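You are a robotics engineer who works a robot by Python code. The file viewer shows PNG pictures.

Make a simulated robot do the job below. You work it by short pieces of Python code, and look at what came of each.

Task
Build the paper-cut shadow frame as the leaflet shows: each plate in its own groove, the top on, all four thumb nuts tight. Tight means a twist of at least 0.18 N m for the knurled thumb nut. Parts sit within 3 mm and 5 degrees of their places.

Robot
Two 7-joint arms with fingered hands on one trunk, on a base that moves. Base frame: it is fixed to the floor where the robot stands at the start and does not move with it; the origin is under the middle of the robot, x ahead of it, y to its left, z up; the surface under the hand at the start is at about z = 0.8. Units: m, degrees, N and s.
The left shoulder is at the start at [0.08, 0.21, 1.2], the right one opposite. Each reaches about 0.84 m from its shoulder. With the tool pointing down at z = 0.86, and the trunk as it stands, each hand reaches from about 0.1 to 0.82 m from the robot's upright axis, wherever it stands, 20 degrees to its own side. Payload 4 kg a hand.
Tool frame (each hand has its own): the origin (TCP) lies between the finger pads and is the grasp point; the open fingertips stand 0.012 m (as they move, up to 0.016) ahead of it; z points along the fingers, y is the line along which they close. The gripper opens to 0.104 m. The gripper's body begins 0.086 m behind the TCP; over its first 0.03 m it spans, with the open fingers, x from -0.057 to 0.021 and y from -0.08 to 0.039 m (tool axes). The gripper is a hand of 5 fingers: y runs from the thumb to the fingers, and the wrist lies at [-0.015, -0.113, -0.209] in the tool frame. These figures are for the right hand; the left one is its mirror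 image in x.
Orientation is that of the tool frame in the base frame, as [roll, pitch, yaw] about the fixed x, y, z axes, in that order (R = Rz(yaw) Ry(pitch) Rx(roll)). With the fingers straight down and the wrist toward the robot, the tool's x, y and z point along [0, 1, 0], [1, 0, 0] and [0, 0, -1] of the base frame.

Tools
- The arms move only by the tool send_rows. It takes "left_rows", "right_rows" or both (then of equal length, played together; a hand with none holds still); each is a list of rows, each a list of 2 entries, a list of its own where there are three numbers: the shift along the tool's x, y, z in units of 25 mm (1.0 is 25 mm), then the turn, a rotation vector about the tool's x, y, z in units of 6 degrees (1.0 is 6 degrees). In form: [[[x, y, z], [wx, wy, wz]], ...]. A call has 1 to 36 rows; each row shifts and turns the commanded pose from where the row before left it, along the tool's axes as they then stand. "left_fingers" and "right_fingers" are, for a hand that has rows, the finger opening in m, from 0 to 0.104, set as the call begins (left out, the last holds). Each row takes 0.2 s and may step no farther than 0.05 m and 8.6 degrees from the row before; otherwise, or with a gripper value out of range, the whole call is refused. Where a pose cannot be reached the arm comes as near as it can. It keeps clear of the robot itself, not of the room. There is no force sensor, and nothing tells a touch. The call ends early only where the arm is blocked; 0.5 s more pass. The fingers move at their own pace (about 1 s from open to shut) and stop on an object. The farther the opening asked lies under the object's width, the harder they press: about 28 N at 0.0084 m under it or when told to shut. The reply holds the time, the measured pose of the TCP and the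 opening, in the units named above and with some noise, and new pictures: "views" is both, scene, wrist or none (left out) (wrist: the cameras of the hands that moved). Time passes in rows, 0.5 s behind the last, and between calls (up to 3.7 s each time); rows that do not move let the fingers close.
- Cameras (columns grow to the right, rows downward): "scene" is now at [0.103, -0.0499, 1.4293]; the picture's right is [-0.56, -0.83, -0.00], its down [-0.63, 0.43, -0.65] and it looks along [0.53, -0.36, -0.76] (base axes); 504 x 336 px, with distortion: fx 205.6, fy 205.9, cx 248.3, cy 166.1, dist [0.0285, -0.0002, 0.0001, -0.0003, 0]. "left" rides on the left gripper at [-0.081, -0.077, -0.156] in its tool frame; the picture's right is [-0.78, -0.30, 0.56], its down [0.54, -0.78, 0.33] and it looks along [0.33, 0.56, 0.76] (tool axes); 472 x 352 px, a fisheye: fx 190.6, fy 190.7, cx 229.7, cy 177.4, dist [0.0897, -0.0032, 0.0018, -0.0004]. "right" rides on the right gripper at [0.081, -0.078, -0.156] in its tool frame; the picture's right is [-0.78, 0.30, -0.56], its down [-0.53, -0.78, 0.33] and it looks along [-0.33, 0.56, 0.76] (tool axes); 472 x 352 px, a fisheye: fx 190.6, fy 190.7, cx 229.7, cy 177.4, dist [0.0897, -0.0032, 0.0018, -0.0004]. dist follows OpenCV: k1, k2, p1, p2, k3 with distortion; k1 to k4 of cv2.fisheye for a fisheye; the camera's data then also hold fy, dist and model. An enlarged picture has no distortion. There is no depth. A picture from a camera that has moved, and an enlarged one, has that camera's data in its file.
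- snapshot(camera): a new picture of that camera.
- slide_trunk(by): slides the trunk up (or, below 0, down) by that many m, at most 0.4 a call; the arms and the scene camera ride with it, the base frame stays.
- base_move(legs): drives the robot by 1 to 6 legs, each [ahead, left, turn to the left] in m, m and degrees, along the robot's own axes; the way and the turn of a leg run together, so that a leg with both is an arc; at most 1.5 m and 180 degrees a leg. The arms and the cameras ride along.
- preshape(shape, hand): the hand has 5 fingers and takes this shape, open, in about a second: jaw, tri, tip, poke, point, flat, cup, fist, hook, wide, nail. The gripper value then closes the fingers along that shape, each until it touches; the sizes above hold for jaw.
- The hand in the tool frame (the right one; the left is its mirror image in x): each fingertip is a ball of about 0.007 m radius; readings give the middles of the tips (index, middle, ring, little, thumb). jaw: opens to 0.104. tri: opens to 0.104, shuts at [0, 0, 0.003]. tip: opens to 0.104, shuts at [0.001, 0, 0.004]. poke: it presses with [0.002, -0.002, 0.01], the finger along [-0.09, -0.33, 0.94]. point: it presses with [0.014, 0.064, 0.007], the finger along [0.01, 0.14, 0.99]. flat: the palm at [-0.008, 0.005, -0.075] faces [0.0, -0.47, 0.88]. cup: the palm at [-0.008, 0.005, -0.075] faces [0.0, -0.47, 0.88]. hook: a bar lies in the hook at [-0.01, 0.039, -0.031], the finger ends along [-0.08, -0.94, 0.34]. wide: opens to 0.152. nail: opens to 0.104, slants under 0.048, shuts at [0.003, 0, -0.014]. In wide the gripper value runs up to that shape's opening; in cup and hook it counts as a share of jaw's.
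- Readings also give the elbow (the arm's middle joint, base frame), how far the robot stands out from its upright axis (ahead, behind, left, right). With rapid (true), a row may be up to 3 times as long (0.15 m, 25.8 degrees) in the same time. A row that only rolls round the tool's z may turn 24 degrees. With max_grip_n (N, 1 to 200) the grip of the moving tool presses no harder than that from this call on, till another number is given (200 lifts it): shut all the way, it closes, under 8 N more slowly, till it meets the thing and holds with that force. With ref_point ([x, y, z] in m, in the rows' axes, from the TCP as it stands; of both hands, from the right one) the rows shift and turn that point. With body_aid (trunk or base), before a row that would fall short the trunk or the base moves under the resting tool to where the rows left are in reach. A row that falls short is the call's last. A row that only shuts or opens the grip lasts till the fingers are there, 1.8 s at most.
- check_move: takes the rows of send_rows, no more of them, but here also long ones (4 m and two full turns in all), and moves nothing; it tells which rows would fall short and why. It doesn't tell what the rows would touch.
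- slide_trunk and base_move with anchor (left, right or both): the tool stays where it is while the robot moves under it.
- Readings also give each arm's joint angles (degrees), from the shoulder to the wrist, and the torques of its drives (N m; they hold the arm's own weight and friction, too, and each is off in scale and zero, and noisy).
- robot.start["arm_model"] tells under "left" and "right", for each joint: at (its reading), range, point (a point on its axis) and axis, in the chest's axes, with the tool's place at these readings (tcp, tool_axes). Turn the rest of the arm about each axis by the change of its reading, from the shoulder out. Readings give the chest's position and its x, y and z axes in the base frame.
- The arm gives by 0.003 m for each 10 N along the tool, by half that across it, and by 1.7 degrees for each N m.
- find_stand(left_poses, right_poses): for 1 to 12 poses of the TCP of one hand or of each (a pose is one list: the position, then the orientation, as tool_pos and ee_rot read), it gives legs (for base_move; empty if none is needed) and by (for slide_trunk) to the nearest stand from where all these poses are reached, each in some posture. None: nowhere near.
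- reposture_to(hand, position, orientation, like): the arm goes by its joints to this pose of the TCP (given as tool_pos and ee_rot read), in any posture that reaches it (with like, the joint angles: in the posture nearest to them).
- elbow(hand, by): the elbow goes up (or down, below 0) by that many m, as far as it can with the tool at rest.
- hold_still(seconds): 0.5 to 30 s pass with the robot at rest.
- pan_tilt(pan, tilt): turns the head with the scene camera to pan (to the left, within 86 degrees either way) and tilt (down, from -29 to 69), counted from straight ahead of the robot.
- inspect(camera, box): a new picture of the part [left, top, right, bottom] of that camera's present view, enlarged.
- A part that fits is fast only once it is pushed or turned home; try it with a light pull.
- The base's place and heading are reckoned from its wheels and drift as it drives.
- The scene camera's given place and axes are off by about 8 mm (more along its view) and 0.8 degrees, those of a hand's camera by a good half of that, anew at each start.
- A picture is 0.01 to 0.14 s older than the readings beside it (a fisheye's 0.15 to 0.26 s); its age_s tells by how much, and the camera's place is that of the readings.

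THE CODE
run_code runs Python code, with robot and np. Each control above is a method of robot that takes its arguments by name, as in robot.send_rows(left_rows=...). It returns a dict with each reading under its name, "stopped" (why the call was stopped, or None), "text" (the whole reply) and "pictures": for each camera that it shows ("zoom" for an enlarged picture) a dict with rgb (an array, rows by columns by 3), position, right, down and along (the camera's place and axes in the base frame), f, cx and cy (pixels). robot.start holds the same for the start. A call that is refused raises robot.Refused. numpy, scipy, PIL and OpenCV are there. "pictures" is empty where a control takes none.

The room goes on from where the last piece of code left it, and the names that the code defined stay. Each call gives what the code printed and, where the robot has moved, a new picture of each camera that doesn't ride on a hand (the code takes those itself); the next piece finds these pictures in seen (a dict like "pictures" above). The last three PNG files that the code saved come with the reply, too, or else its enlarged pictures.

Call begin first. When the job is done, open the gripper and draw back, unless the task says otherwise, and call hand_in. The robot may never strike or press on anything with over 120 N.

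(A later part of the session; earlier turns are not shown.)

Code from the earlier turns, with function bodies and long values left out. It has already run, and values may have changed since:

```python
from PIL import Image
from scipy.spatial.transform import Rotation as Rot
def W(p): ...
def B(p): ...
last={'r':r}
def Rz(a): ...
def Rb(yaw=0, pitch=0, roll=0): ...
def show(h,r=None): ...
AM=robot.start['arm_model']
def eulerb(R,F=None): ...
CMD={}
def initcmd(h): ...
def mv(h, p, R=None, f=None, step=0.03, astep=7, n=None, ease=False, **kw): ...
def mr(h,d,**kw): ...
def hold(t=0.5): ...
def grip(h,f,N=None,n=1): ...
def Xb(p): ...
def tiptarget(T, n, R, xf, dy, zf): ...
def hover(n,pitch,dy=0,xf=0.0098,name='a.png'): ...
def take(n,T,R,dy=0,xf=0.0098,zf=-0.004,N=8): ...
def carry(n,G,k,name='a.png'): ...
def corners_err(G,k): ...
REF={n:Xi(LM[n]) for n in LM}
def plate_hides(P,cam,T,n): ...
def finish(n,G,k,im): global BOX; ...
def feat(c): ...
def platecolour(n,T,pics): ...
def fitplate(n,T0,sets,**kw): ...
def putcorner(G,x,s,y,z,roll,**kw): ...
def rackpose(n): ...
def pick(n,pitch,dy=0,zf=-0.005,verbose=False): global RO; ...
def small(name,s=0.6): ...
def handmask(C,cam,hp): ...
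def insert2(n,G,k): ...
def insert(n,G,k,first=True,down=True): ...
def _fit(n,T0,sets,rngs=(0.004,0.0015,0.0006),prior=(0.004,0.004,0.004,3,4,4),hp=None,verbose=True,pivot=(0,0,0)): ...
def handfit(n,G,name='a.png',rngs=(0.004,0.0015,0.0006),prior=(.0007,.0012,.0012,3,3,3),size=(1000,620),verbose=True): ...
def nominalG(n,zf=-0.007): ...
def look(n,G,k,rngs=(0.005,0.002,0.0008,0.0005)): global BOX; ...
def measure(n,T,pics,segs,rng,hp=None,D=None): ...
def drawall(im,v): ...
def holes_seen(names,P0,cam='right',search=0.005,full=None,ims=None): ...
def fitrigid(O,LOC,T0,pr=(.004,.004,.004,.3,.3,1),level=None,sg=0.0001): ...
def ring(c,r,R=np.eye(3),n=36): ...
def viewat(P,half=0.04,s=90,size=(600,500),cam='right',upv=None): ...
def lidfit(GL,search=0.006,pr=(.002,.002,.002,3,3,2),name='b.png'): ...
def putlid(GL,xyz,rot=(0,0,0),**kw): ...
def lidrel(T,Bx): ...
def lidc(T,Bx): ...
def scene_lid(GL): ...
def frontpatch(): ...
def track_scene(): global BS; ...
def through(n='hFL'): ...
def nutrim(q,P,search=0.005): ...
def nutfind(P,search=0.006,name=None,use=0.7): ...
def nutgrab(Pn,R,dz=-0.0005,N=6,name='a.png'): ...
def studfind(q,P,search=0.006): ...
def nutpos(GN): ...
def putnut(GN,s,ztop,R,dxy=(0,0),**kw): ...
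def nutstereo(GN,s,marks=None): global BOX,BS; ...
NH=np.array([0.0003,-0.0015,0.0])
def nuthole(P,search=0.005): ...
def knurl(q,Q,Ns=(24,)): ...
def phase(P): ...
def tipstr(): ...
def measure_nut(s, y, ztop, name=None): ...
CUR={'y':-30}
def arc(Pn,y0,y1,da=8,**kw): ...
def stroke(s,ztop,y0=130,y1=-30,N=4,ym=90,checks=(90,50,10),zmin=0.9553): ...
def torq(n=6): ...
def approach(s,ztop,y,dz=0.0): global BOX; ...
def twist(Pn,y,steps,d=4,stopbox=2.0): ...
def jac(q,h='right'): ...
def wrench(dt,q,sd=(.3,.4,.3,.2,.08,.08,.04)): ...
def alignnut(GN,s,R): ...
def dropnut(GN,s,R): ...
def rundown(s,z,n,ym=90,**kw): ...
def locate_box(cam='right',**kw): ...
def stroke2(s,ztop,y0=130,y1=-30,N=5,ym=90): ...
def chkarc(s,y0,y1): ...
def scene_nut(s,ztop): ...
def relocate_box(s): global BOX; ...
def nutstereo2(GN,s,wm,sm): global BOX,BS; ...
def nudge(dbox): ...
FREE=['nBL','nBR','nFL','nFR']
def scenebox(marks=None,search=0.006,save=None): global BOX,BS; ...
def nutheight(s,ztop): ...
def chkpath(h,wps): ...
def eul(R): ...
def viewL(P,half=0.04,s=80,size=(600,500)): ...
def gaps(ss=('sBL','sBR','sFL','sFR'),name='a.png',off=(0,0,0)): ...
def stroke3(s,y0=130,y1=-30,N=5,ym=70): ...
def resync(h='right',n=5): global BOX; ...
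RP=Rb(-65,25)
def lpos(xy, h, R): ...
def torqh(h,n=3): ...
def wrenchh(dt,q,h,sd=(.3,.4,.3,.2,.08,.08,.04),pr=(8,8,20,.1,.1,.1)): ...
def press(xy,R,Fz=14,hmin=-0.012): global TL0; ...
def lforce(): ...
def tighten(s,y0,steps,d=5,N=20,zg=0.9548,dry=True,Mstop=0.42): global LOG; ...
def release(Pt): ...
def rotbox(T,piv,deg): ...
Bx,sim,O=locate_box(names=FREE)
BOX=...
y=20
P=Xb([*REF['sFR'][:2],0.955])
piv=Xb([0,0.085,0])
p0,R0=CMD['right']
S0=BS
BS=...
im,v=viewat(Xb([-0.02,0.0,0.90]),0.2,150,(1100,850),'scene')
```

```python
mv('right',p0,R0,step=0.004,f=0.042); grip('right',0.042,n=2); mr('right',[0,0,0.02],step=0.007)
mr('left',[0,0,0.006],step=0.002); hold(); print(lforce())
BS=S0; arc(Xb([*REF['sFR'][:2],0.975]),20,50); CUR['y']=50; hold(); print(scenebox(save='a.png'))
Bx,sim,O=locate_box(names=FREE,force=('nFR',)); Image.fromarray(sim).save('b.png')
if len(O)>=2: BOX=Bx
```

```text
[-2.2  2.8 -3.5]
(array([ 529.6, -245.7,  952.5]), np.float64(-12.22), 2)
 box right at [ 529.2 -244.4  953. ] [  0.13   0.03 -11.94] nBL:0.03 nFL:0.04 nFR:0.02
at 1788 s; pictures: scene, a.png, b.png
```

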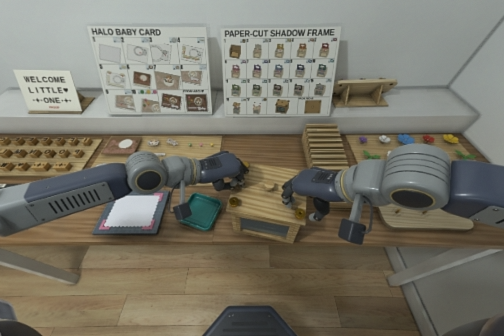

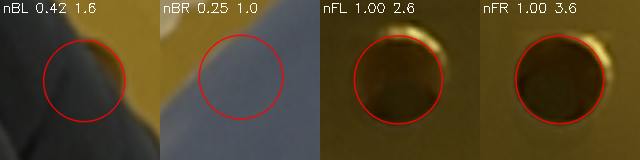

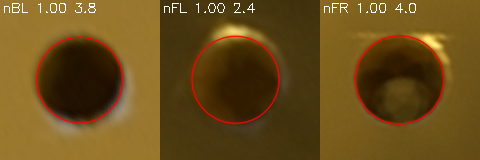

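```python
y=50; P=approach('sFR',0.955,y); print(relocate_box('sFR'))
P=Xb([*REF['sFR'][:2],0.955]); mv('right',P-Rb(y,1)@NH,Rb(y,1),step=0.002); grip('right',0.0,16); hold(); print(tipstr())
piv=Xb([0,0.08,0]); p0,R0=CMD['right']; B0=BOX; S0=BS; ap=0
for a in (1.5,3,5,7,9,10.7):
    mv('right',piv+Rz(a)@(p0-piv),Rz(a)@R0,step=0.002); hold(); BS=rotbox(BS,(0,0.08),(a-ap)*0.7); ap=a; b=scenebox(['nFL','nFR']); print(a,b,tipstr(),lforce())
    if abs(b[1]-(-12.2+a))>1.6 or b[2]<2: break
im,v=viewat(Xb([-0.02,0.0,0.90]),0.2,150,(1100,850),'scene'); Image.fromarray(im).save('a.png')
```

```text
approach: marks 2 nut off [-0.3 -0.2  0. ] rim 12.80
['nBL', 'nFL', 'nFR']
[[9.0, 13.0, 3.9], [-7.2, 13.5, 3.2], [-0.1, -18.6, 2.2]]
1.5 (array([ 529.7, -245.6,  952.6]), np.float64(-12.2), 2) [[9.8, 12.4, 3.9], [-9.0, 12.1, 3.2], [0.6, -19.0, 3.8]] [-1.8  0.7 -3.1]
3 (array([ 530.6, -246.5,  952.6]), np.float64(-11.56), 2) [[9.8, 12.4, 4.0], [-8.9, 9.3, 2.8], [0.2, -16.6, 1.8]] [-1.1  1.1 -2.9]
at 1801 s; pictures: scene, b.png, a.png
```

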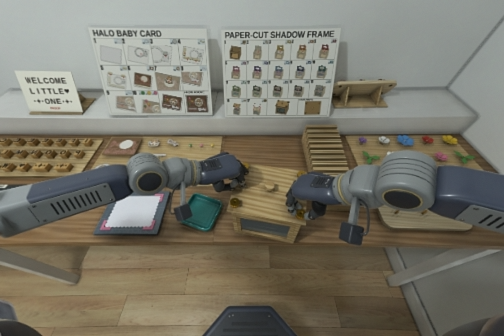

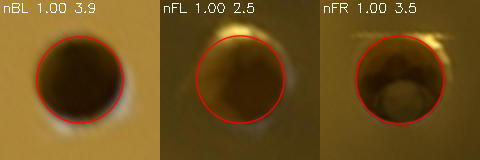

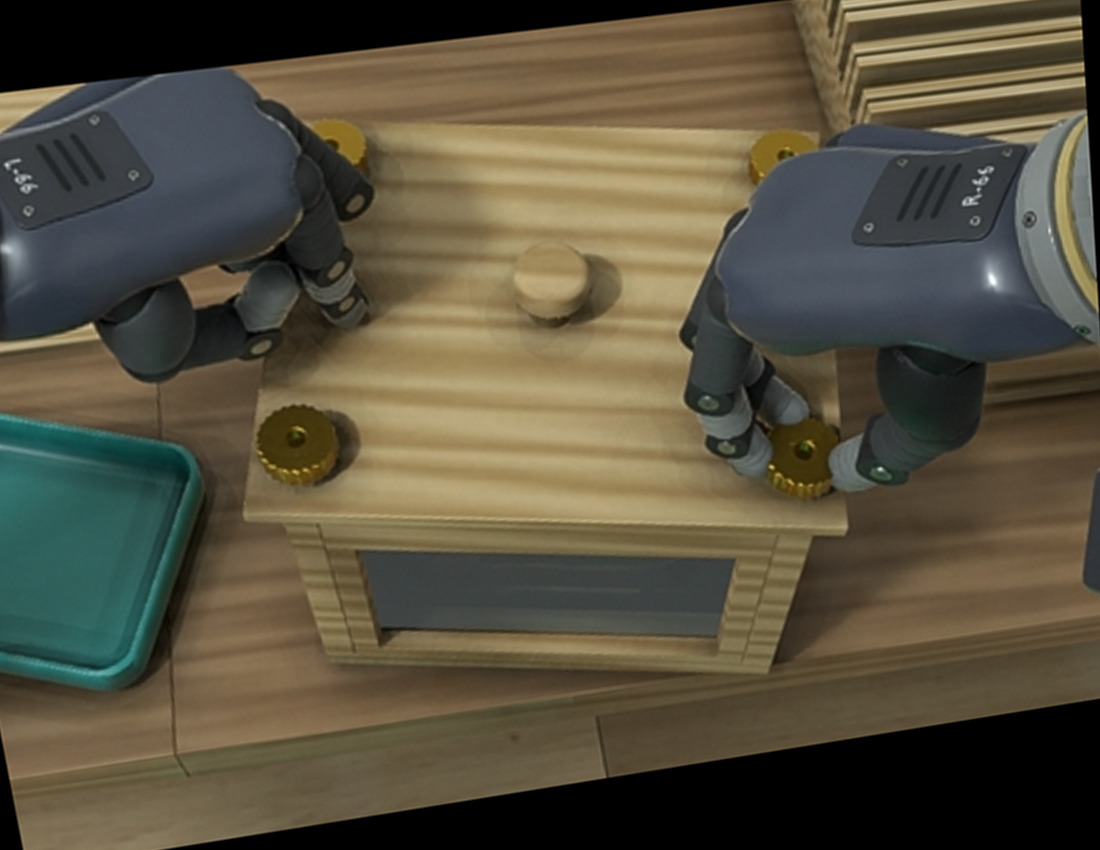

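```python
a=1.0; mv('right',piv+Rz(a)@(p0-piv),Rz(a)@R0,step=0.003); grip('right',0.042,n=3); mr('right',[0,0,0.035],step=0.009); hold()
print(scenebox(['nFL','nFR']))
def Xs(p): return BS[0]+BS[1]@np.array(p,float)
RPu=Rb(10,40); pA=B(Xs([-0.11,-0.077,0.99])); pB=B(Xs([-0.10,-0.077,0.89])); pC=B(Xs([-0.05,-0.077,0.89])); print(pA,pB)
chkpath('right',[(pA,Rb(30,20)),(pB,RPu),(pC,RPu)])
```

```text
(array([ 530.4, -246.5,  952.6]), np.float64(-11.54), 2)
[ 0.4073 -0.2999  0.9902] [ 0.4171 -0.3019  0.8902]
5 right hand would fall short: row 2, 3, 4, 5 (row 2: the arm can't take that pose from this posture; short by 0.027 m and 15.0 degrees; another posture of the arm reaches the last pose; with body_aid the robot looks for a place from which the rows are in reach)
right fingertips at the last pose, as now bent (base frame): [[0.327, -0.471, 0.904], [0.323, -0.487, 0.904], [0.256, -0.487, 0.928], [0.248, -0.498, 0.932], [0.281, -0.468, 0.869]]
at 1805 s; pictures: scene, 5091_zoom.png, 5092_zoom.png
```

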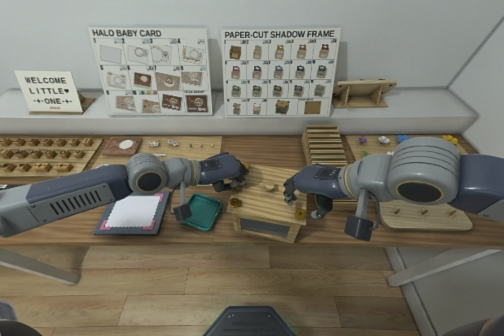

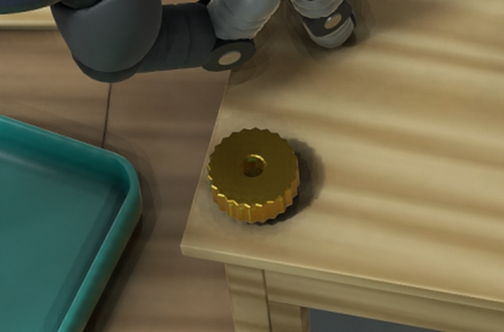

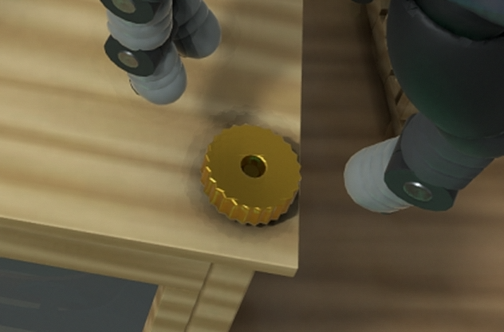

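```python
for yw,pt in [(10,10),(20,15),(30,20),(45,25),(60,35)]:
    R=Rb(yw,pt); print(yw,pt,end=' ')
    chkpath('right',[(B(Xs([-0.11,-0.052,0.99])),R),(B(Xs([-0.105,-0.052,0.94])),R),(B(Xs([-0.055,-0.052,0.94])),R)])
```

```text
10 10 5 right hand would fall short: row 2, 3, 4 (row 2: the arm would meet the robot's body; short by 0.01 m and 7.0 degrees; another posture of the arm reaches the last pose; with body_aid the robot looks for a place from which the rows are in reach)
right fingertips at the last pose, as now bent (base frame): [[0.341, -0.449, 0.94], [0.337, -0.465, 0.94], [0.29, -0.47, 0.993], [0.285, -0.481, 0.999], [0.285, -0.443, 0.932]]
20 15 5 right hand would fall short: row 2, 3, 4, 5 (row 2: the arm would meet the robot's body; short by 0.01 m and 6.0 degrees; another posture of the arm reaches the last pose; with body_aid the robot looks for a place from which the rows are in reach)
right fingertips at the last pose, as now bent (base frame): [[0.341, -0.443, 0.943], [0.339, -0.46, 0.943], [0.289, -0.473, 0.992], [0.286, -0.485, 0.997], [0.285, -0.448, 0.93]]
30 20 4 right hand would fall short: row 2, 3, 4 (row 2: the arm would meet the robot's body; short by 0.031 m and 14.0 degrees; another posture of the arm reaches the last pose; with body_aid the robot looks for a place from which the rows are in reach)
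right fingertips at the last pose, as now bent (base frame): [[0.339, -0.439, 0.945], [0.34, -0.455, 0.945], [0.289, -0.477, 0.99], [0.287, -0.489, 0.995], [0.286, -0.453, 0.927]]
45 25 4 right hand would fall short: row 2, 3 (row 2: the arm would meet the robot's body; short by 0.022 m and 9.0 degrees; another posture of the arm reaches the last pose; with body_aid the robot looks for a place from which the rows are in reach)
right fingertips at the last pose, as now bent (base frame): [[0.334, -0.432, 0.948], [0.341, -0.448, 0.948], [0.293, -0.484, 0.987], [0.294, -0.496, 0.992], [0.288, -0.459, 0.925]]
60 35 5 every row is in reach
right fingertips at the last pose, as now bent (base frame): [[0.328, -0.428, 0.952], [0.338, -0.442, 0.952], [0.296, -0.492, 0.981], [0.3, -0.504, 0.986], [0.294, -0.463, 0.921]]
at 1805 s; pictures: scene
```

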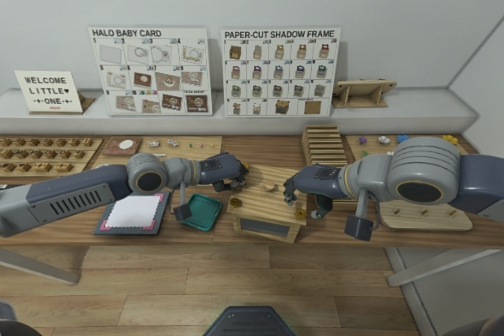

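```python
R=Rb(0,15)
chkpath('right',[(B(Xs([0.02,-0.082,1.0])),R),(B(Xs([0.02,-0.082,0.955])),R),(B(Xs([0.07,-0.082,0.955])),Rb(8,15))])
grip('right',0.0,20,n=4); print(tipstr())
Bx,sim,O=locate_box(names=FREE)
if len(O)>=2: BOX=Bx
R=Rb(-6,15)
mv('right',Xb([0.02,-0.081,1.0]),R,step=0.015); hold()
Bx,sim,O=locate_box(names=FREE)
mv('right',Xb([0.02,-0.081,0.9555]),R,step=0.006); hold(); show('right')
im,v=viewat(Xb([0.04,-0.082,0.95]),0.04,80,(640,640)); i2,v=viewL(Xb([0.04,-0.082,0.95]),0.04,70,(640,640)); Image.fromarray(np.hstack([im,i2])).save('a.png')
```

```text
6 every row is in reach
right fingertips at the last pose, as now bent (base frame): [[0.426, -0.546, 0.958], [0.421, -0.562, 0.958], [0.37, -0.564, 1.007], [0.364, -0.575, 1.013], [0.37, -0.539, 0.945]]
[[7.5, 2.8, 3.6], [-10.9, -0.1, 2.3], [-1.2, 0.0, 0.4]]
 box right at [ 532.1 -245.8  953.3] [  0.05   0.14 -11.53] nBL:0.03 nFL:0.03 nFR:0.02
 box right at [ 532.5 -244.1  952.9] [  0.33   0.13 -11.24] nBL:0.07 nBR:0.06 nFL:0.06 nFR:0.05
right t=1813 bench [ 0.5339 -0.3307  0.9527] roll,pitch,yaw [-0.3 15.  -6.1] w 0.0 q [46.5, 85.0, -106.0, 132.0, 23.4, -87.6, 98.4] elb [ 0.372 -0.625  1.168] stop None
at 1813 s; pictures: scene, a.png
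```

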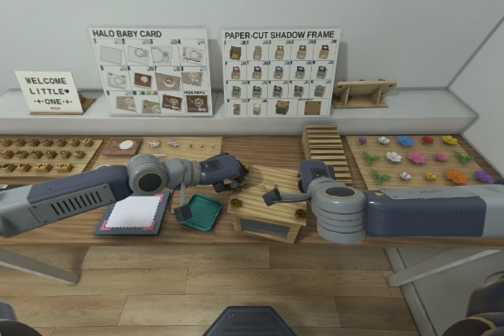

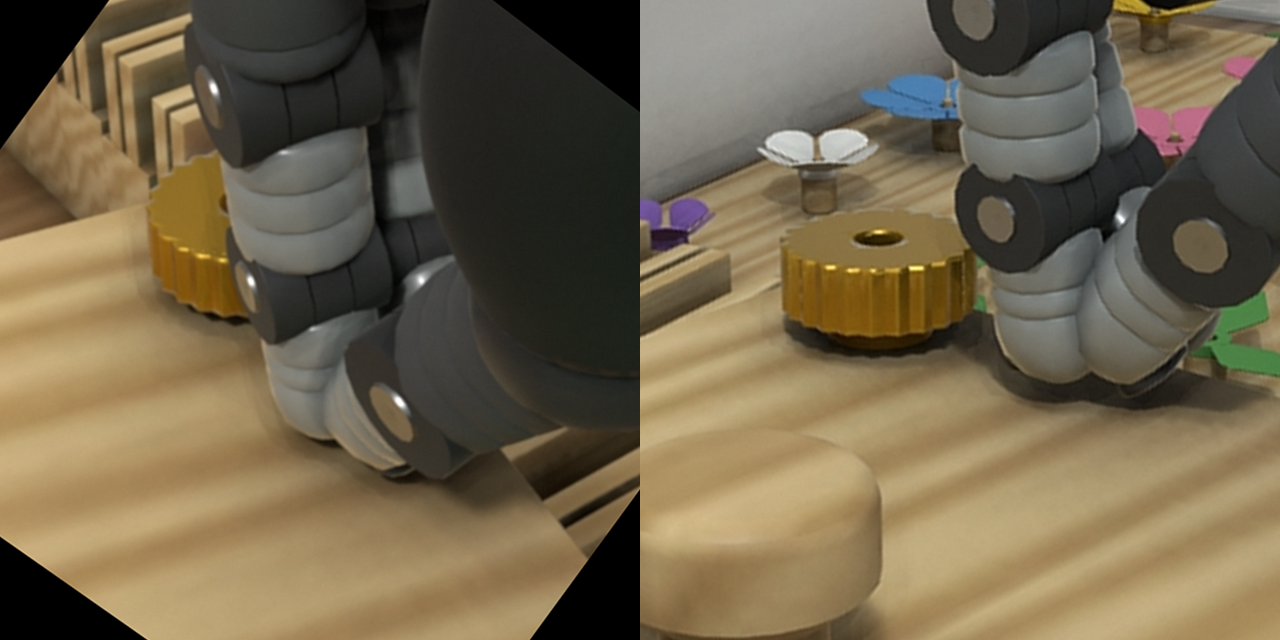

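```python
mv('right',Xb([0.030,-0.085,0.9562]),Rb(3,15),step=0.003); hold(); T0,q=torqh('right',2)
piv=Xb([0,0.08,0]); p0,R0=CMD['right']; rate=0
for i in range(1,13):
    a=1.3*i
    mv('right',piv+Rz(a)@(p0-piv),Rz(a*0.5)@R0,step=0.002); t,q=torqh('right',1)
    y0=eulerb(BS[1])[2]; BS=rotbox(BS,(0,0.08),rate); b=scenebox(['nFL','nFR','nBL']); rate=float(np.clip(b[1]-y0,0,1.3))
    w=wrenchh(t-T0,q,'right'); print(round(a,1),b,tipstr(),np.round(w[:3],1))
    if b[1]>-2.3 or b[2]<2 or a-(b[1]+11.5)>6.5: break
im,v=viewat(Xs([-0.02,0.0,0.90]),0.2,150,(800,640),'scene'); i2,v=viewL(Xs([0.04,-0.082,0.95]),0.04,70,(640,640)); Image.fromarray(np.hstack([im,i2])).save('a.png')
```

```text
1.3 (array([ 530.4, -246.5,  952.6]), np.float64(-11.54), 2) [[1.7, 5.5, 5.2], [-11.5, -1.0, 1.7], [-1.2, 0.0, 0.4]] [ 2.7 -0.3  0.4]
2.6 (array([ 530.6, -246.6,  952.6]), np.float64(-11.45), 2) [[2.0, 3.2, 3.9], [-11.5, -1.0, 1.7], [-1.7, 1.0, 0.1]] [ 0.7 -2.1  0.3]
3.9 (array([ 530.8, -246.7,  952.5]), np.float64(-11.31), 2) [[7.8, -5.3, 1.7], [-11.6, -6.8, -1.1], [0.1, 3.8, -1.0]] [ 5.8 -0.2 -1.6]
5.2 (array([ 531. , -246.9,  952.5]), np.float64(-11.15), 2) [[8.2, -1.6, 2.0], [-8.9, -5.1, 0.7], [-0.5, 2.7, -0.1]] [ 8.3  0.4 -4.5]
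6.5 (array([ 532.2, -247.7,  952.6]), np.float64(-10.16), 2) [[7.0, -2.6, 1.4], [-10.0, -4.3, -1.0], [-0.6, 2.4, 0.6]] [ 8.1  0.6 -5.2]
7.8 (array([ 536.1, -251.7,  952.7]), np.float64(-7.11), 2) [[6.6, -5.0, 1.9], [-9.9, -8.0, -1.7], [0.0, 10.9, -3.6]] [ 5.6 -2.7 -3.1]
9.1 (array([ 536.6, -252.1,  952.6]), np.float64(-6.81), 2) [[6.0, -5.8, -0.5], [-10.0, -8.8, -3.1], [1.6, 15.0, -6.3]] [-0.3  0.8 -0.3]
10.4 (array([ 536.5, -252.1,  952.6]), np.float64(-6.82), 2) [[6.0, -5.8, -0.5], [-9.9, -10.3, -2.7], [-0.1, 13.7, -5.3]] [ 0.1 -0.4 -1.5]
11.7 (array([ 536.6, -252.2,  952.6]), np.float64(-6.84), 2) [[6.4, -6.1, 0.5], [-9.7, -10.7, -4.3], [0.1, 14.8, -5.5]] [ 3.3  1.  -2. ]
at 1833 s; pictures: scene, a.png
```

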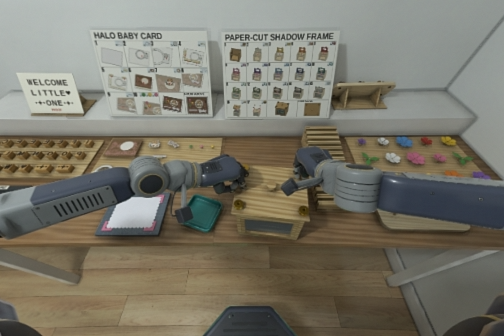

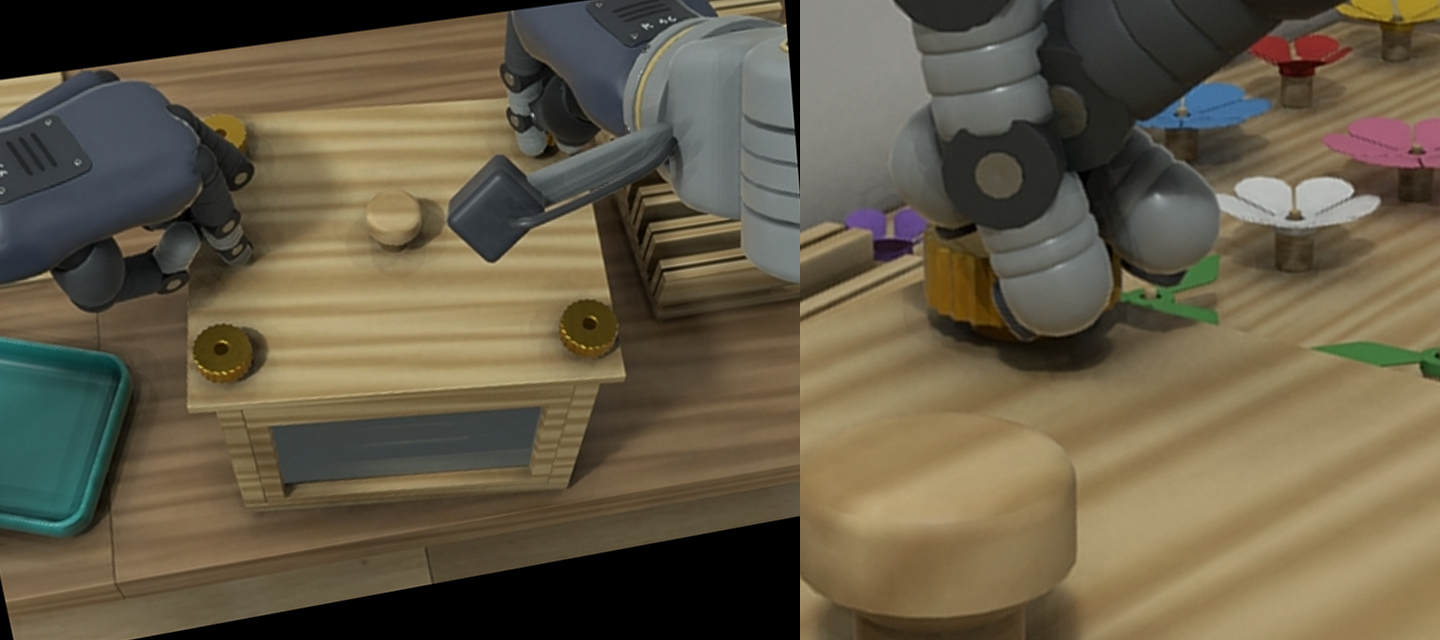

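```python
mr('right',[-0.012,0,0.012],step=0.004); mr('right',[0,0,0.035],step=0.012); grip('right',0.042,n=3)
mv('right',Xs([0.06,-0.082,1.0]),Rb(75,1),step=0.015); CUR['y']=75
mr('left',[0,0,0.025],step=0.006); hold(); resync('left',3)
print(scenebox(save='b.png')); resync(); BOX=(BS[0].copy(),BS[1].copy())
Bx,sim,O=locate_box(names=FREE,force=('nBR',))
if len(O)>=2: BOX=Bx
mv('left',lpos((0,0.036),0.02,RP),RP,step=0.01); hold()
im,v=viewat(Xs([0,0.0,0.95]),0.16,120,(800,640),'scene'); i2,v=viewL(Xs([0.0,0.02,0.955]),0.06,110,(640,640)); Image.fromarray(np.hstack([im,i2])).save('a.png')
```

```text
resync [-2.1  1.1 -0.5] [ 0.19  0.4  -0.5 ]
(array([ 536.6, -252. ,  952.5]), np.float64(-6.83), 3)
 resync [ 0.2  1.1 -1.7] [-0.2  -0.09 -0.4 ]
 box right at [ 535.7 -252.3  951.8] [ 0.08  0.09 -6.45] nBL:0.04 nBR:0.02 nFL:0.05 nFR:0.04
at 1847 s; pictures: scene, b.png, a.png
```

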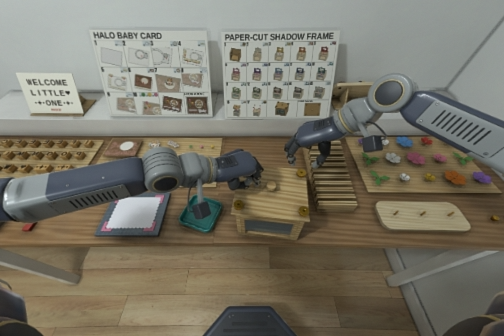

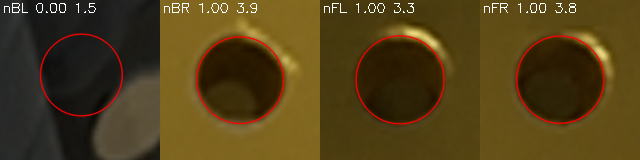

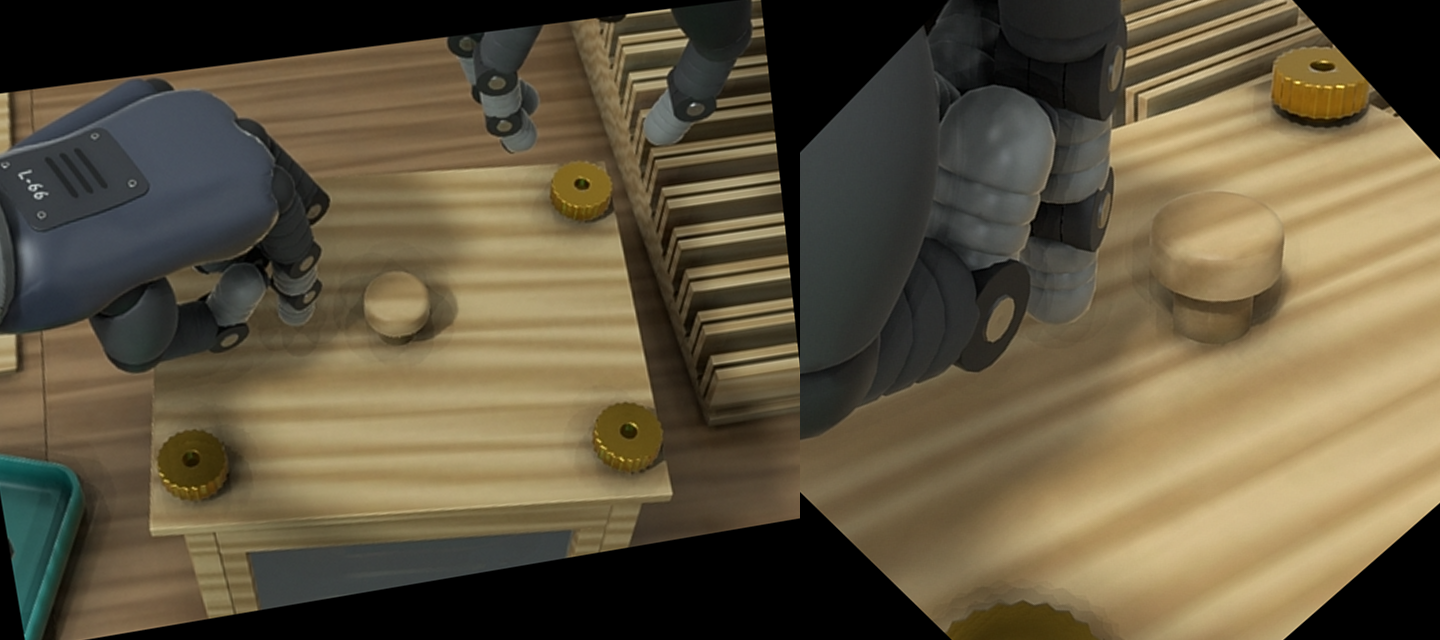

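```python
RP=Rb(-65,22); hP=press((0,0.031),RP,Fz=19,hmin=-0.014)
P=approach('sBR',0.955,75); print(relocate_box('sBR'),scenebox())
im,v=viewat(Xs([0,0.0,0.95]),0.16,120,(800,640),'scene'); i2,v=viewL(Xs([0.0,0.02,0.955]),0.06,110,(640,640)); Image.fromarray(np.hstack([im,i2])).save('a.png')
```

```text
h 1 F [-0.8  0.6  0.6] z read 2.2 tip [-2.7  1.   3.7]
 h -1 F [-0.5  0.3 -1.4] z read 3.0 tip [-1.8  1.2  3.3]
 h -3 F [-1.6  1.6 -5.9] z read 4.2 tip [-2.8 -5.8  1.3]
!! off [ 0.1 -0.8  6.3] 0.7 None
 h -5 F [-0.6  0.4 -8.3] z read 5.5 tip [-3.3 -5.1  0.4]
!! off [-1.9 -0.5  6. ] 0.7 None
 h -7 F [  1.3  -3.  -10.4] z read 5.7 tip [-1.6 -1.3  3. ]
!! off [-2.8  0.1  8.4] 0.9 None
 h -9 F [  1.4  -3.  -13.5] z read 8.8 tip [-1.9  4.3  4.4]
!! off [-0.4  0.2 10.5] 1.2 None
 h -11 F [ -0.7  -3.4 -19.4] z read 11.4 tip [-2.4  2.9  4.6]
 approach: marks 3 nut off [-0.1 -0.1  0. ] rim 12.87
['nBL', 'nFL', 'nFR', 'nBR'] (array([ 536.6, -252.1,  952.5]), np.float64(-6.84), 3)
at 1868 s; pictures: scene, b.png, a.png
```

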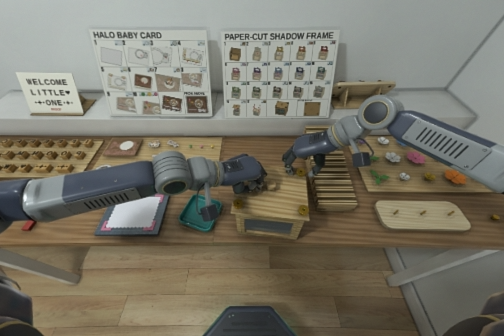

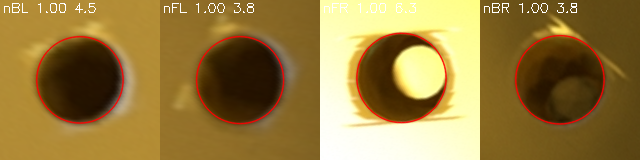

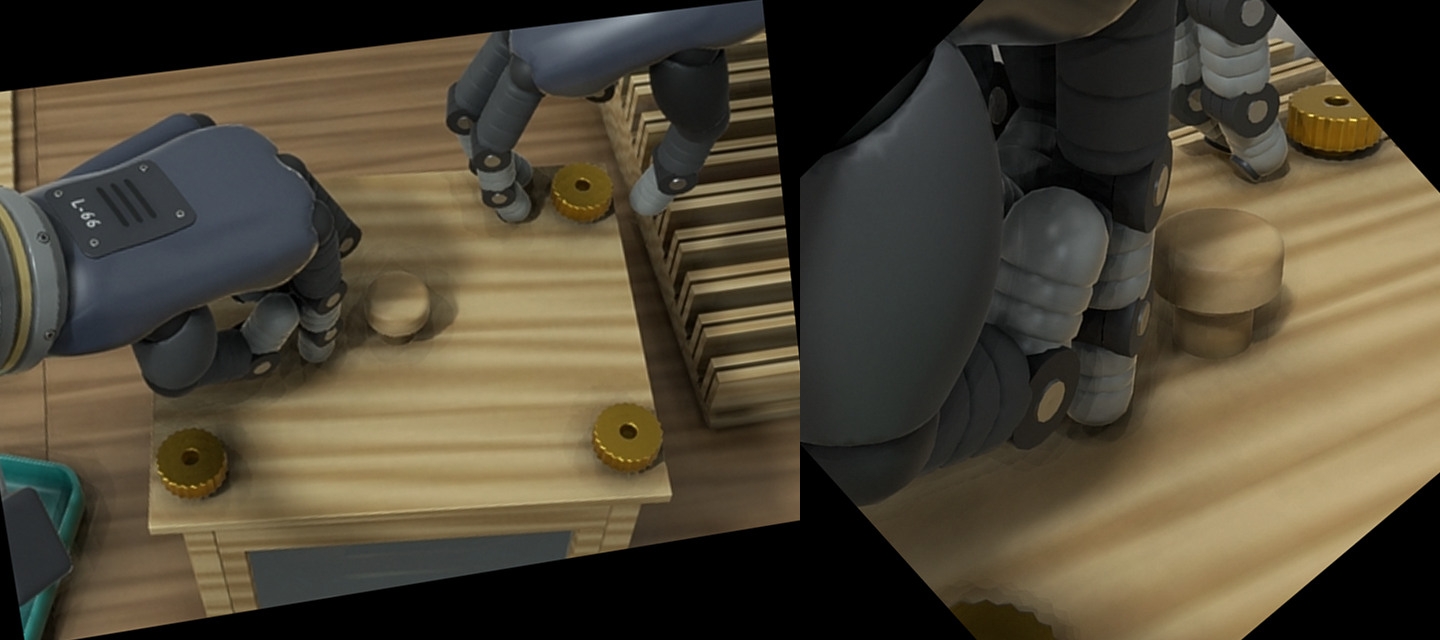

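```python
DATA=[]; _dir={'q':None,'s':np.zeros(7)}
def upd(r):
    if 'right_tool_pos' in r:
        last['r']=r; q=np.array(r['right_joint angles'])
        if _dir['q'] is None: _dir['q']=q.copy()
        dq=q-_dir['q']; m=np.abs(dq)>0.25; _dir['s'][m]=np.sign(dq[m]); _dir['q'][m]=q[m]
        DATA.append(dict(q=q,t=np.array(r['right_joint torques']),w=r['right_gripper_width'],s=_dir['s'].copy(),hold=False,time=r['time']))
    return r
def hold(t=0.5):
    r=upd(robot.hold_still(seconds=t)); DATA[-1]['hold']=True; return r
def frames(q,h='right'):
    m=AM[h]; R=np.eye(3); t=np.zeros(3); A=[];P=[];Rs=[]
    for i in range(7):
        a=np.array(m['axis'][i]);a=a/np.linalg.norm(a); c=np.array(m['point'][i]); A.append(R@a); P.append(R@c+t)
        Ri=Rot.from_rotvec(a*np.radians(q[i]-m['at'][i])).as_matrix(); t=R@(c-Ri@c)+t; R=R@Ri; Rs.append(R)
    return A,P,Rs
def greg(q,j):
    A,P,Rs=frames(q); n=np.cross([0,0,1.],A[j]); return np.concatenate([n@Rs[i] for i in range(j,7)])
Pn=Xb([*REF['sBR'][:2],0.975]); arc(Pn,CUR['y'],125)
for e in (0,-0.05,0.09):
    if e: upd(robot.elbow(hand='right',by=e))
    for y0,y1 in ((125,35),(35,125)):
        ys=np.linspace(y0,y1,8)
        for a,b in zip(ys[:-1],ys[1:]): arc(Pn,a,b,da=4.5); hold(); hold()
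CUR['y']=125
D=[d for d in DATA if d['hold'] and d['w']>0.038]; print(len(D))
def gfit():
    global GP
    D=[d for d in DATA if d['hold'] and d['w']>0.038 and not d.get('bad')]; GP=[]
    for j in range(7):
        X_=np.array([np.r_[greg(d['q'],j),1,d['s'][j]] for d in D]); y=np.array([d['t'][j] for d in D])
        lam=np.r_[np.full(X_.shape[1]-2,0.01),0.1,0.01]; p=np.linalg.lstsq(np.r_[X_,np.diag(lam)],np.r_[y,np.zeros(len(lam))],rcond=None)[0]; GP.append(p)
        e=y-X_@p; print(' j%d rms %.3f pairdiff %.3f off %.2f fric %.3f'%(j+1,e.std(),np.std(np.diff(e)[::2])/1.414,p[-2],p[-1]))
def gmod(d): return np.array([np.r_[greg(d['q'],j),1,d['s'][j]]@GP[j] for j in range(7)])
gfit(); show('right'); print(lforce())
```

```text
84
 j1 rms 0.137 pairdiff 0.139 off -2.19 fric -0.010
 j2 rms 0.191 pairdiff 0.201 off 0.16 fric -0.073
 j3 rms 0.103 pairdiff 0.115 off -0.11 fric -0.004
 j4 rms 0.124 pairdiff 0.146 off -1.06 fric -0.048
 j5 rms 0.028 pairdiff 0.029 off -0.04 fric -0.006
 j6 rms 0.031 pairdiff 0.036 off 0.01 fric -0.015
 j7 rms 0.023 pairdiff 0.027 off -0.05 fric -0.019
right t=1954 bench [ 0.5854 -0.3385  0.9757] roll,pitch,yaw [  0.1   0.6 124.6] w 0.0391 q [36.3, 85.5, -85.9, 65.7, 121.8, -94.9, -93.1] elb [ 0.407 -0.587  1.173] stop None
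[ -1.2   4.5 -19.5]
at 1955 s; pictures: scene
```

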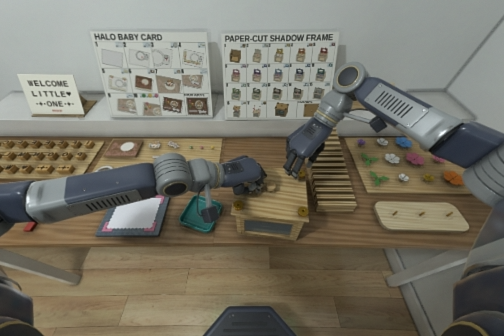

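```python
SD=np.array([.14,.19,.105,.125,.028,.031,.023])
def wr(ds,pm=0.15,nh=None):
    # least squares wrench (about the nut's axis) from a list of loaded samples
    As=[];bs=[]; dt=np.mean([d['t']-gmod(d) for d in ds],0); J=jac(ds[-1]['q']); sd=np.sqrt(SD**2/len(ds)+(0.04*dt)**2+(0.25*SD)**2)
    A=np.r_[J/sd[:,None],np.diag([1/20,1/20,1/20,1/pm,1/pm,1/2.])]; x=np.linalg.lstsq(A,np.r_[dt/sd,np.zeros(6)],rcond=None)[0]
    C=np.linalg.inv(A.T@A); res=np.linalg.norm((J@x-dt)/sd)
    if nh is not None:
        r_=B(CMD['right'][1]@nh); x=x.copy(); x[3:]-=np.cross(r_,x[:3])
    return x,np.sqrt(C[5,5]),res
D=[d for d in DATA if d['hold'] and d['w']>0.038]
for i in range(0,28,2):
    x,s_,res=wr(D[i:i+2]); print(np.round(D[i]['q']),np.round(x,2),'sd %.3f res %.1f'%(s_,res),'sd8 %.3f'%wr([D[i]]*8)[1])
```

```text
[ 41.  85. -86.  72. 122. -88. -82.] [-0.28  0.03 -0.18  0.02 -0.05 -0.03] sd 0.053 res 0.5 sd8 0.035
[ 46.  85. -86.  78. 120. -79. -71.] [-0.03 -0.2  -0.32  0.07  0.01 -0.  ] sd 0.054 res 0.9 sd8 0.035
[ 51.  86. -88.  85. 116. -69. -57.] [ 0.06 -0.06 -0.29  0.06  0.02  0.01] sd 0.054 res 1.0 sd8 0.035
[ 54.  89. -91.  91. 114. -60. -44.] [-0.05 -0.07  0.    0.03  0.    0.  ] sd 0.053 res 1.4 sd8 0.034
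[ 57.  92. -94.  98. 107. -51. -26.] [-0.28 -0.14 -0.09  0.05 -0.05 -0.  ] sd 0.051 res 1.3 sd8 0.032
[ 58.  97. -98. 104.  97. -43.  -4.] [ 0.14 -0.36  0.12  0.08  0.06  0.07] sd 0.052 res 0.5 sd8 0.033
[ 57.  99. -99. 108.  82. -43.  23.] [ 0.1   0.09 -0.18  0.01  0.    0.02] sd 0.049 res 0.8 sd8 0.030
[ 58.  95. -96. 103.  95. -45.  -3.] [ 0.08 -0.01  0.21 -0.06  0.04 -0.03] sd 0.051 res 1.0 sd8 0.032
[ 57.  90. -92.  98. 104. -53. -25.] [ 0.28  0.25 -0.09 -0.03  0.05  0.03] sd 0.051 res 0.9 sd8 0.032
[ 55.  87. -89.  92. 111. -61. -43.] [-0.05  0.05  0.18 -0.04  0.    0.  ] sd 0.053 res 0.2 sd8 0.034
[ 51.  85. -87.  85. 116. -70. -57.] [-0.3  -0.02 -0.03  0.02 -0.06 -0.02] sd 0.054 res 1.1 sd8 0.035
[ 46.  84. -85.  78. 118. -79. -70.] [-0.04  0.08 -0.14  0.   -0.01 -0.03] sd 0.054 res 1.5 sd8 0.036
[ 41.  85. -85.  72. 122. -88. -82.] [-0.46  0.02  0.04  0.01 -0.08 -0.03] sd 0.053 res 0.5 sd8 0.035
[ 36.  85. -85.  66. 122. -96. -93.] [-0.1   0.13  0.23 -0.06 -0.04 -0.02] sd 0.050 res 0.6 sd8 0.033
at 1955 s; pictures: none, as the robot has not moved
```

```python
def samp(n):
    for i in range(n): hold(); DATA[-1]['bad']=DATA[-1]['w']<0.038
    return DATA[-n:]
def trial(s,y0,steps,d=5,N=20,nh=(-0.002,-0.0015),zg=0.9548,pitch=1,Ft=(0,0),gain=0.25,Mstop=0.45,ns=3,roll=0):
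    global LOG,BOX
    nh=np.array([*nh,0]); Pt=Xb([*REF[s][:2],0.955])
    arc(Pt+[0,0,0.004],CUR['y'],y0,f=0.042); CUR['y']=y0; hold(); hold()
    ph0,amp,Q,q=phase(Pt); off=Q-Pt; assert np.linalg.norm(off)<0.006,off
    BOX=(BOX[0]+off,BOX[1]); Pt=Pt+off; Pn=Pt+[0,0,zg-0.955]; R=Rb(y0,pitch,roll)
    mv('right',Pn-R@nh,R,step=0.002); hold(); ph0,amp,Q,q=phase(Pt); e=Q-Pt
    if np.linalg.norm(e)>0.0005: Pt=Pt+e; Pn=Pn+e; BOX=(BOX[0]+e,BOX[1]); mv('right',Pn-R@nh,R,step=0.002)
    w0=wr(samp(2))[0]; b0=scenebox(); print('off',np.round(B(off)*1000,1),'phase %.1f'%ph0,'box',b0,'free',np.round(w0,2))
    grip('right',0.0,N); LOG=[]; php=ph0; tot=0; y=y0
    for i in range(steps+1):
        if i: y-=d; R=Rb(y,pitch,roll); mv('right',Pn-R@nh,R,astep=2.5); CUR['y']=y
        ds=samp(ns); ph,amp,Q,q=phase(Pt); Pt=Q; ih=R.T@(Q-CMD['right'][0]); w,sd,res=wr(ds,nh=ih*[1,1,0]+[0,0,0.004])
        exp=-d/2 if i else 0; dph=(ph-php-exp+7.5)%15-7.5+exp; tot+=dph; php=ph; b=scenebox()
        F=R.T@W(w[:3]); M=R.T@W(w[3:]); LOG.append((y,tot,w,ds))
        print('%d turned %.1f Mz %.2f(%.2f,%.1f) Ftool'%(y,tot,-w[5],sd,res),np.round(F,1),'Mxy',np.round(M[:2],2),'nut',np.round(ih[:2]*1000,1),'w %.1f'%(ds[-1]['w']*1000),b[1],tipstr())
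        dF=F[:2]-np.array(Ft); Pn=Pn-R@np.r_[np.clip(gain*dF,-1,1)/1000,0]
        if abs(b[1]-b0[1])>1.0 or np.linalg.norm((b[0]-b0[0])[:2])>3 or -w[5]>Mstop or np.hypot(*F[:2])>8 or ih[0]>0.0035 or last['r']['right_fingertips'][1][1]<0.0085: print('stop'); break
    return Pt
def release(Pt,n=5):
    ds=samp(n); w,sd,res=wr(ds); p1=phase(Pt)[0]; grip('right',0.042,n=3); w2=wr(samp(3))[0]
    print('held',np.round(w,2),'sd %.3f'%sd,'open',np.round(w2,2),'phase %.1f -> %.1f'%(p1,phase(Pt)[0]))
resync(); print(relocate_box('sBR'))
Pt=trial('sBR',105,9,N=22)
im,v=viewat(Pt,0.03,70,(640,640)); i2,v=viewL(Xs([0.06,-0.082,0.95]),0.03,56,(640,640)); Image.fromarray(np.hstack([im,i2])).save('a.png')
release(Pt)
```

```text
resync [-0.6 -0.7  1.2] [-0.41  0.02 -0.4 ]
['nFL', 'nFR', 'nBR']
off [-0.2  1.1  0. ] phase 5.8 box (array([ 536.6, -251.7,  952.5]), np.float64(-6.83), 3) free [-0.25 -0.07 -0.22  0.04 -0.06 -0.05]
105 turned -0.3 Mz 0.00(0.05,3.1) Ftool [-3.  -0.9  0.1] Mxy [-0.13 -0.02] nut [-3.3 -2.8] w 14.3 -6.83 [[7.8, 7.3, 3.1], [-8.9, 13.2, 4.5], [1.8, -17.9, 1.9]]
100 turned 0.1 Mz -0.07(0.05,1.1) Ftool [-3.9  1.5  0.8] Mxy [-0.05  0.03] nut [-4.3 -2.9] w 13.6 -6.82 [[8.6, 6.4, 3.1], [-8.6, 14.8, 3.7], [0.8, -19.3, 2.0]]
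95 turned -0.1 Mz -0.02(0.05,0.8) Ftool [-4.   2.  -0.4] Mxy [-0.11  0.04] nut [-5.8 -2. ] w 14.1 -6.82 [[8.4, 5.9, 2.1], [-10.4, 14.3, 4.4], [-2.1, -17.3, 3.1]]
90 turned 0.2 Mz 0.16(0.05,1.3) Ftool [-0.3 -0.6 -1.2] Mxy [-0.09 -0.16] nut [-5.5 -1.6] w 15.3 -6.82 [[7.9, 6.1, 3.6], [-9.0, 15.7, 4.5], [-2.4, -18.6, 1.1]]
85 turned -1.7 Mz 0.19(0.05,1.6) Ftool [-0.6 -0.5  0.1] Mxy [ 0.01 -0.15] nut [-6.5 -2. ] w 12.2 -6.83 [[7.6, 3.8, 2.5], [-9.5, 14.1, 3.9], [-0.6, -17.3, 1.8]]
80 turned -1.8 Mz 0.20(0.05,3.3) Ftool [-0.9 -3.   0.4] Mxy [-0.17 -0.19] nut [-6.6 -0.8] w 12.4 -6.82 [[7.8, 4.9, 2.4], [-7.3, 14.4, 4.4], [-2.5, -17.1, 1.2]]
75 turned -3.1 Mz 0.03(0.05,3.4) Ftool [-4.5  0.6  0.7] Mxy [0.05 0.28] nut [-6.7 -0.7] w 11.4 -6.81 [[7.9, 4.8, 2.4], [-9.8, 15.1, 3.8], [-2.5, -17.1, 1.2]]
70 turned 0.3 Mz -0.10(0.08,4.3) Ftool [ -3.1 -10.8   3.7] Mxy [-0.1   0.22] nut [-3.2  3.3] w 0.0 -6.81 [[9.8, -2.1, 2.3], [-9.8, 3.3, 5.2], [2.1, 6.1, -4.8]]
stop
held [ -3.3  -11.83  -4.53   0.07   0.19   0.01] sd 0.073 open [ 0.64 -0.09 -0.65  0.07  0.11  0.1 ] phase 8.2 -> 13.5
at 1992 s; pictures: scene, b.png, a.png
```

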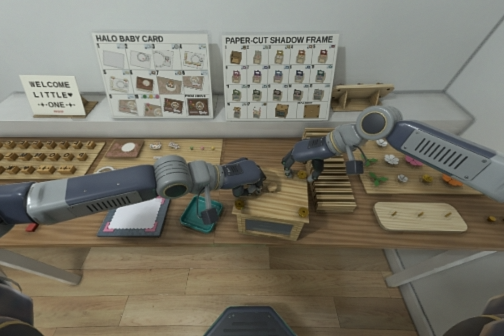

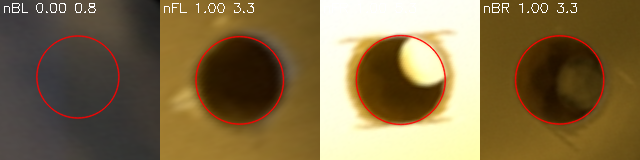

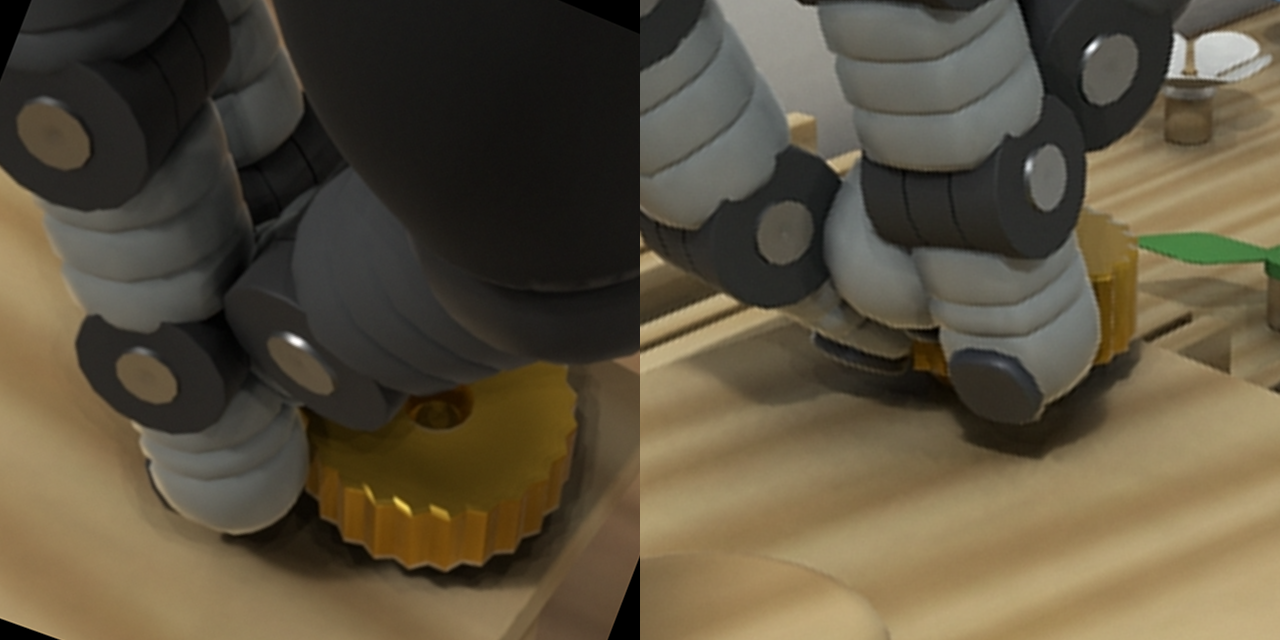

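```python
print(scenebox(),lforce()); mr('right',[0,0,0.004],step=0.002); resync(); print(relocate_box('sBR'),B(Xb([0,0,.9524])))
def setgrip(s,y0,nh=(0,-0.001),zg=0.9535,pitch=5,roll=0):
    global BOX
    nh=np.array([*nh,0]); Pt=Xb([*REF[s][:2],0.955])
    arc(Pt+[0,0,0.005],CUR['y'],y0,f=0.042); CUR['y']=y0; hold(); hold()
    ph0,amp,Q,q=phase(Pt); off=Q-Pt; assert np.linalg.norm(off)<0.006,off
    BOX=(BOX[0]+off,BOX[1]); Pt=Pt+off; Pn=Pt+[0,0,zg-0.955]; R=Rb(y0,pitch,roll)
    mv('right',Pn-R@nh,R,step=0.002,astep=2); hold(); ph0,amp,Q,q=phase(Pt); e=Q-Pt
    if np.linalg.norm(e)>0.0005: Pt=Pt+e; Pn=Pn+e; BOX=(BOX[0]+e,BOX[1]); mv('right',Pn-R@nh,R,step=0.002)
    w0=wr(samp(2))[0]; print('off',np.round(B(off)*1000,1),'phase %.1f'%ph0,'free',np.round(w0,2))
    return Pt,Pn,nh,ph0
Pt,Pn,nh,ph0=setgrip('sBR',55)
grip('right',0.0,20); ds=samp(3); print(np.round(wr(ds)[0],2),tipstr(),phase(Pt)[0])
im,v=viewat(Pt,0.03,70,(640,640)); i2,v=viewL(Xs([0.06,-0.082,0.95]),0.03,56,(640,640)); Image.fromarray(np.hstack([im,i2])).save('a.png')
```

```text
(array([ 538. , -254.6,  952.6]), np.float64(-8.38), 3) [  5.9  -3.8 -19.2]
 resync [ 0.4 -0.7 -0.6] [-0.29  0.14 -0.3 ]
['nBL', 'nFL', 'nFR', 'nBR'] [ 0.5375 -0.2556  0.9527]
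off [-0.2 -0.1  0. ] phase 0.8 free [-0.09  0.29 -0.25  0.07 -0.03 -0.04]
[ 1.74  1.53 -1.05  0.22  0.01  0.04] [[8.6, 13.3, 2.8], [-8.5, 13.4, 3.9], [-1.0, -18.2, 3.1]] 14.723707426669524
at 2004 s; pictures: scene, b.png, a.png
```

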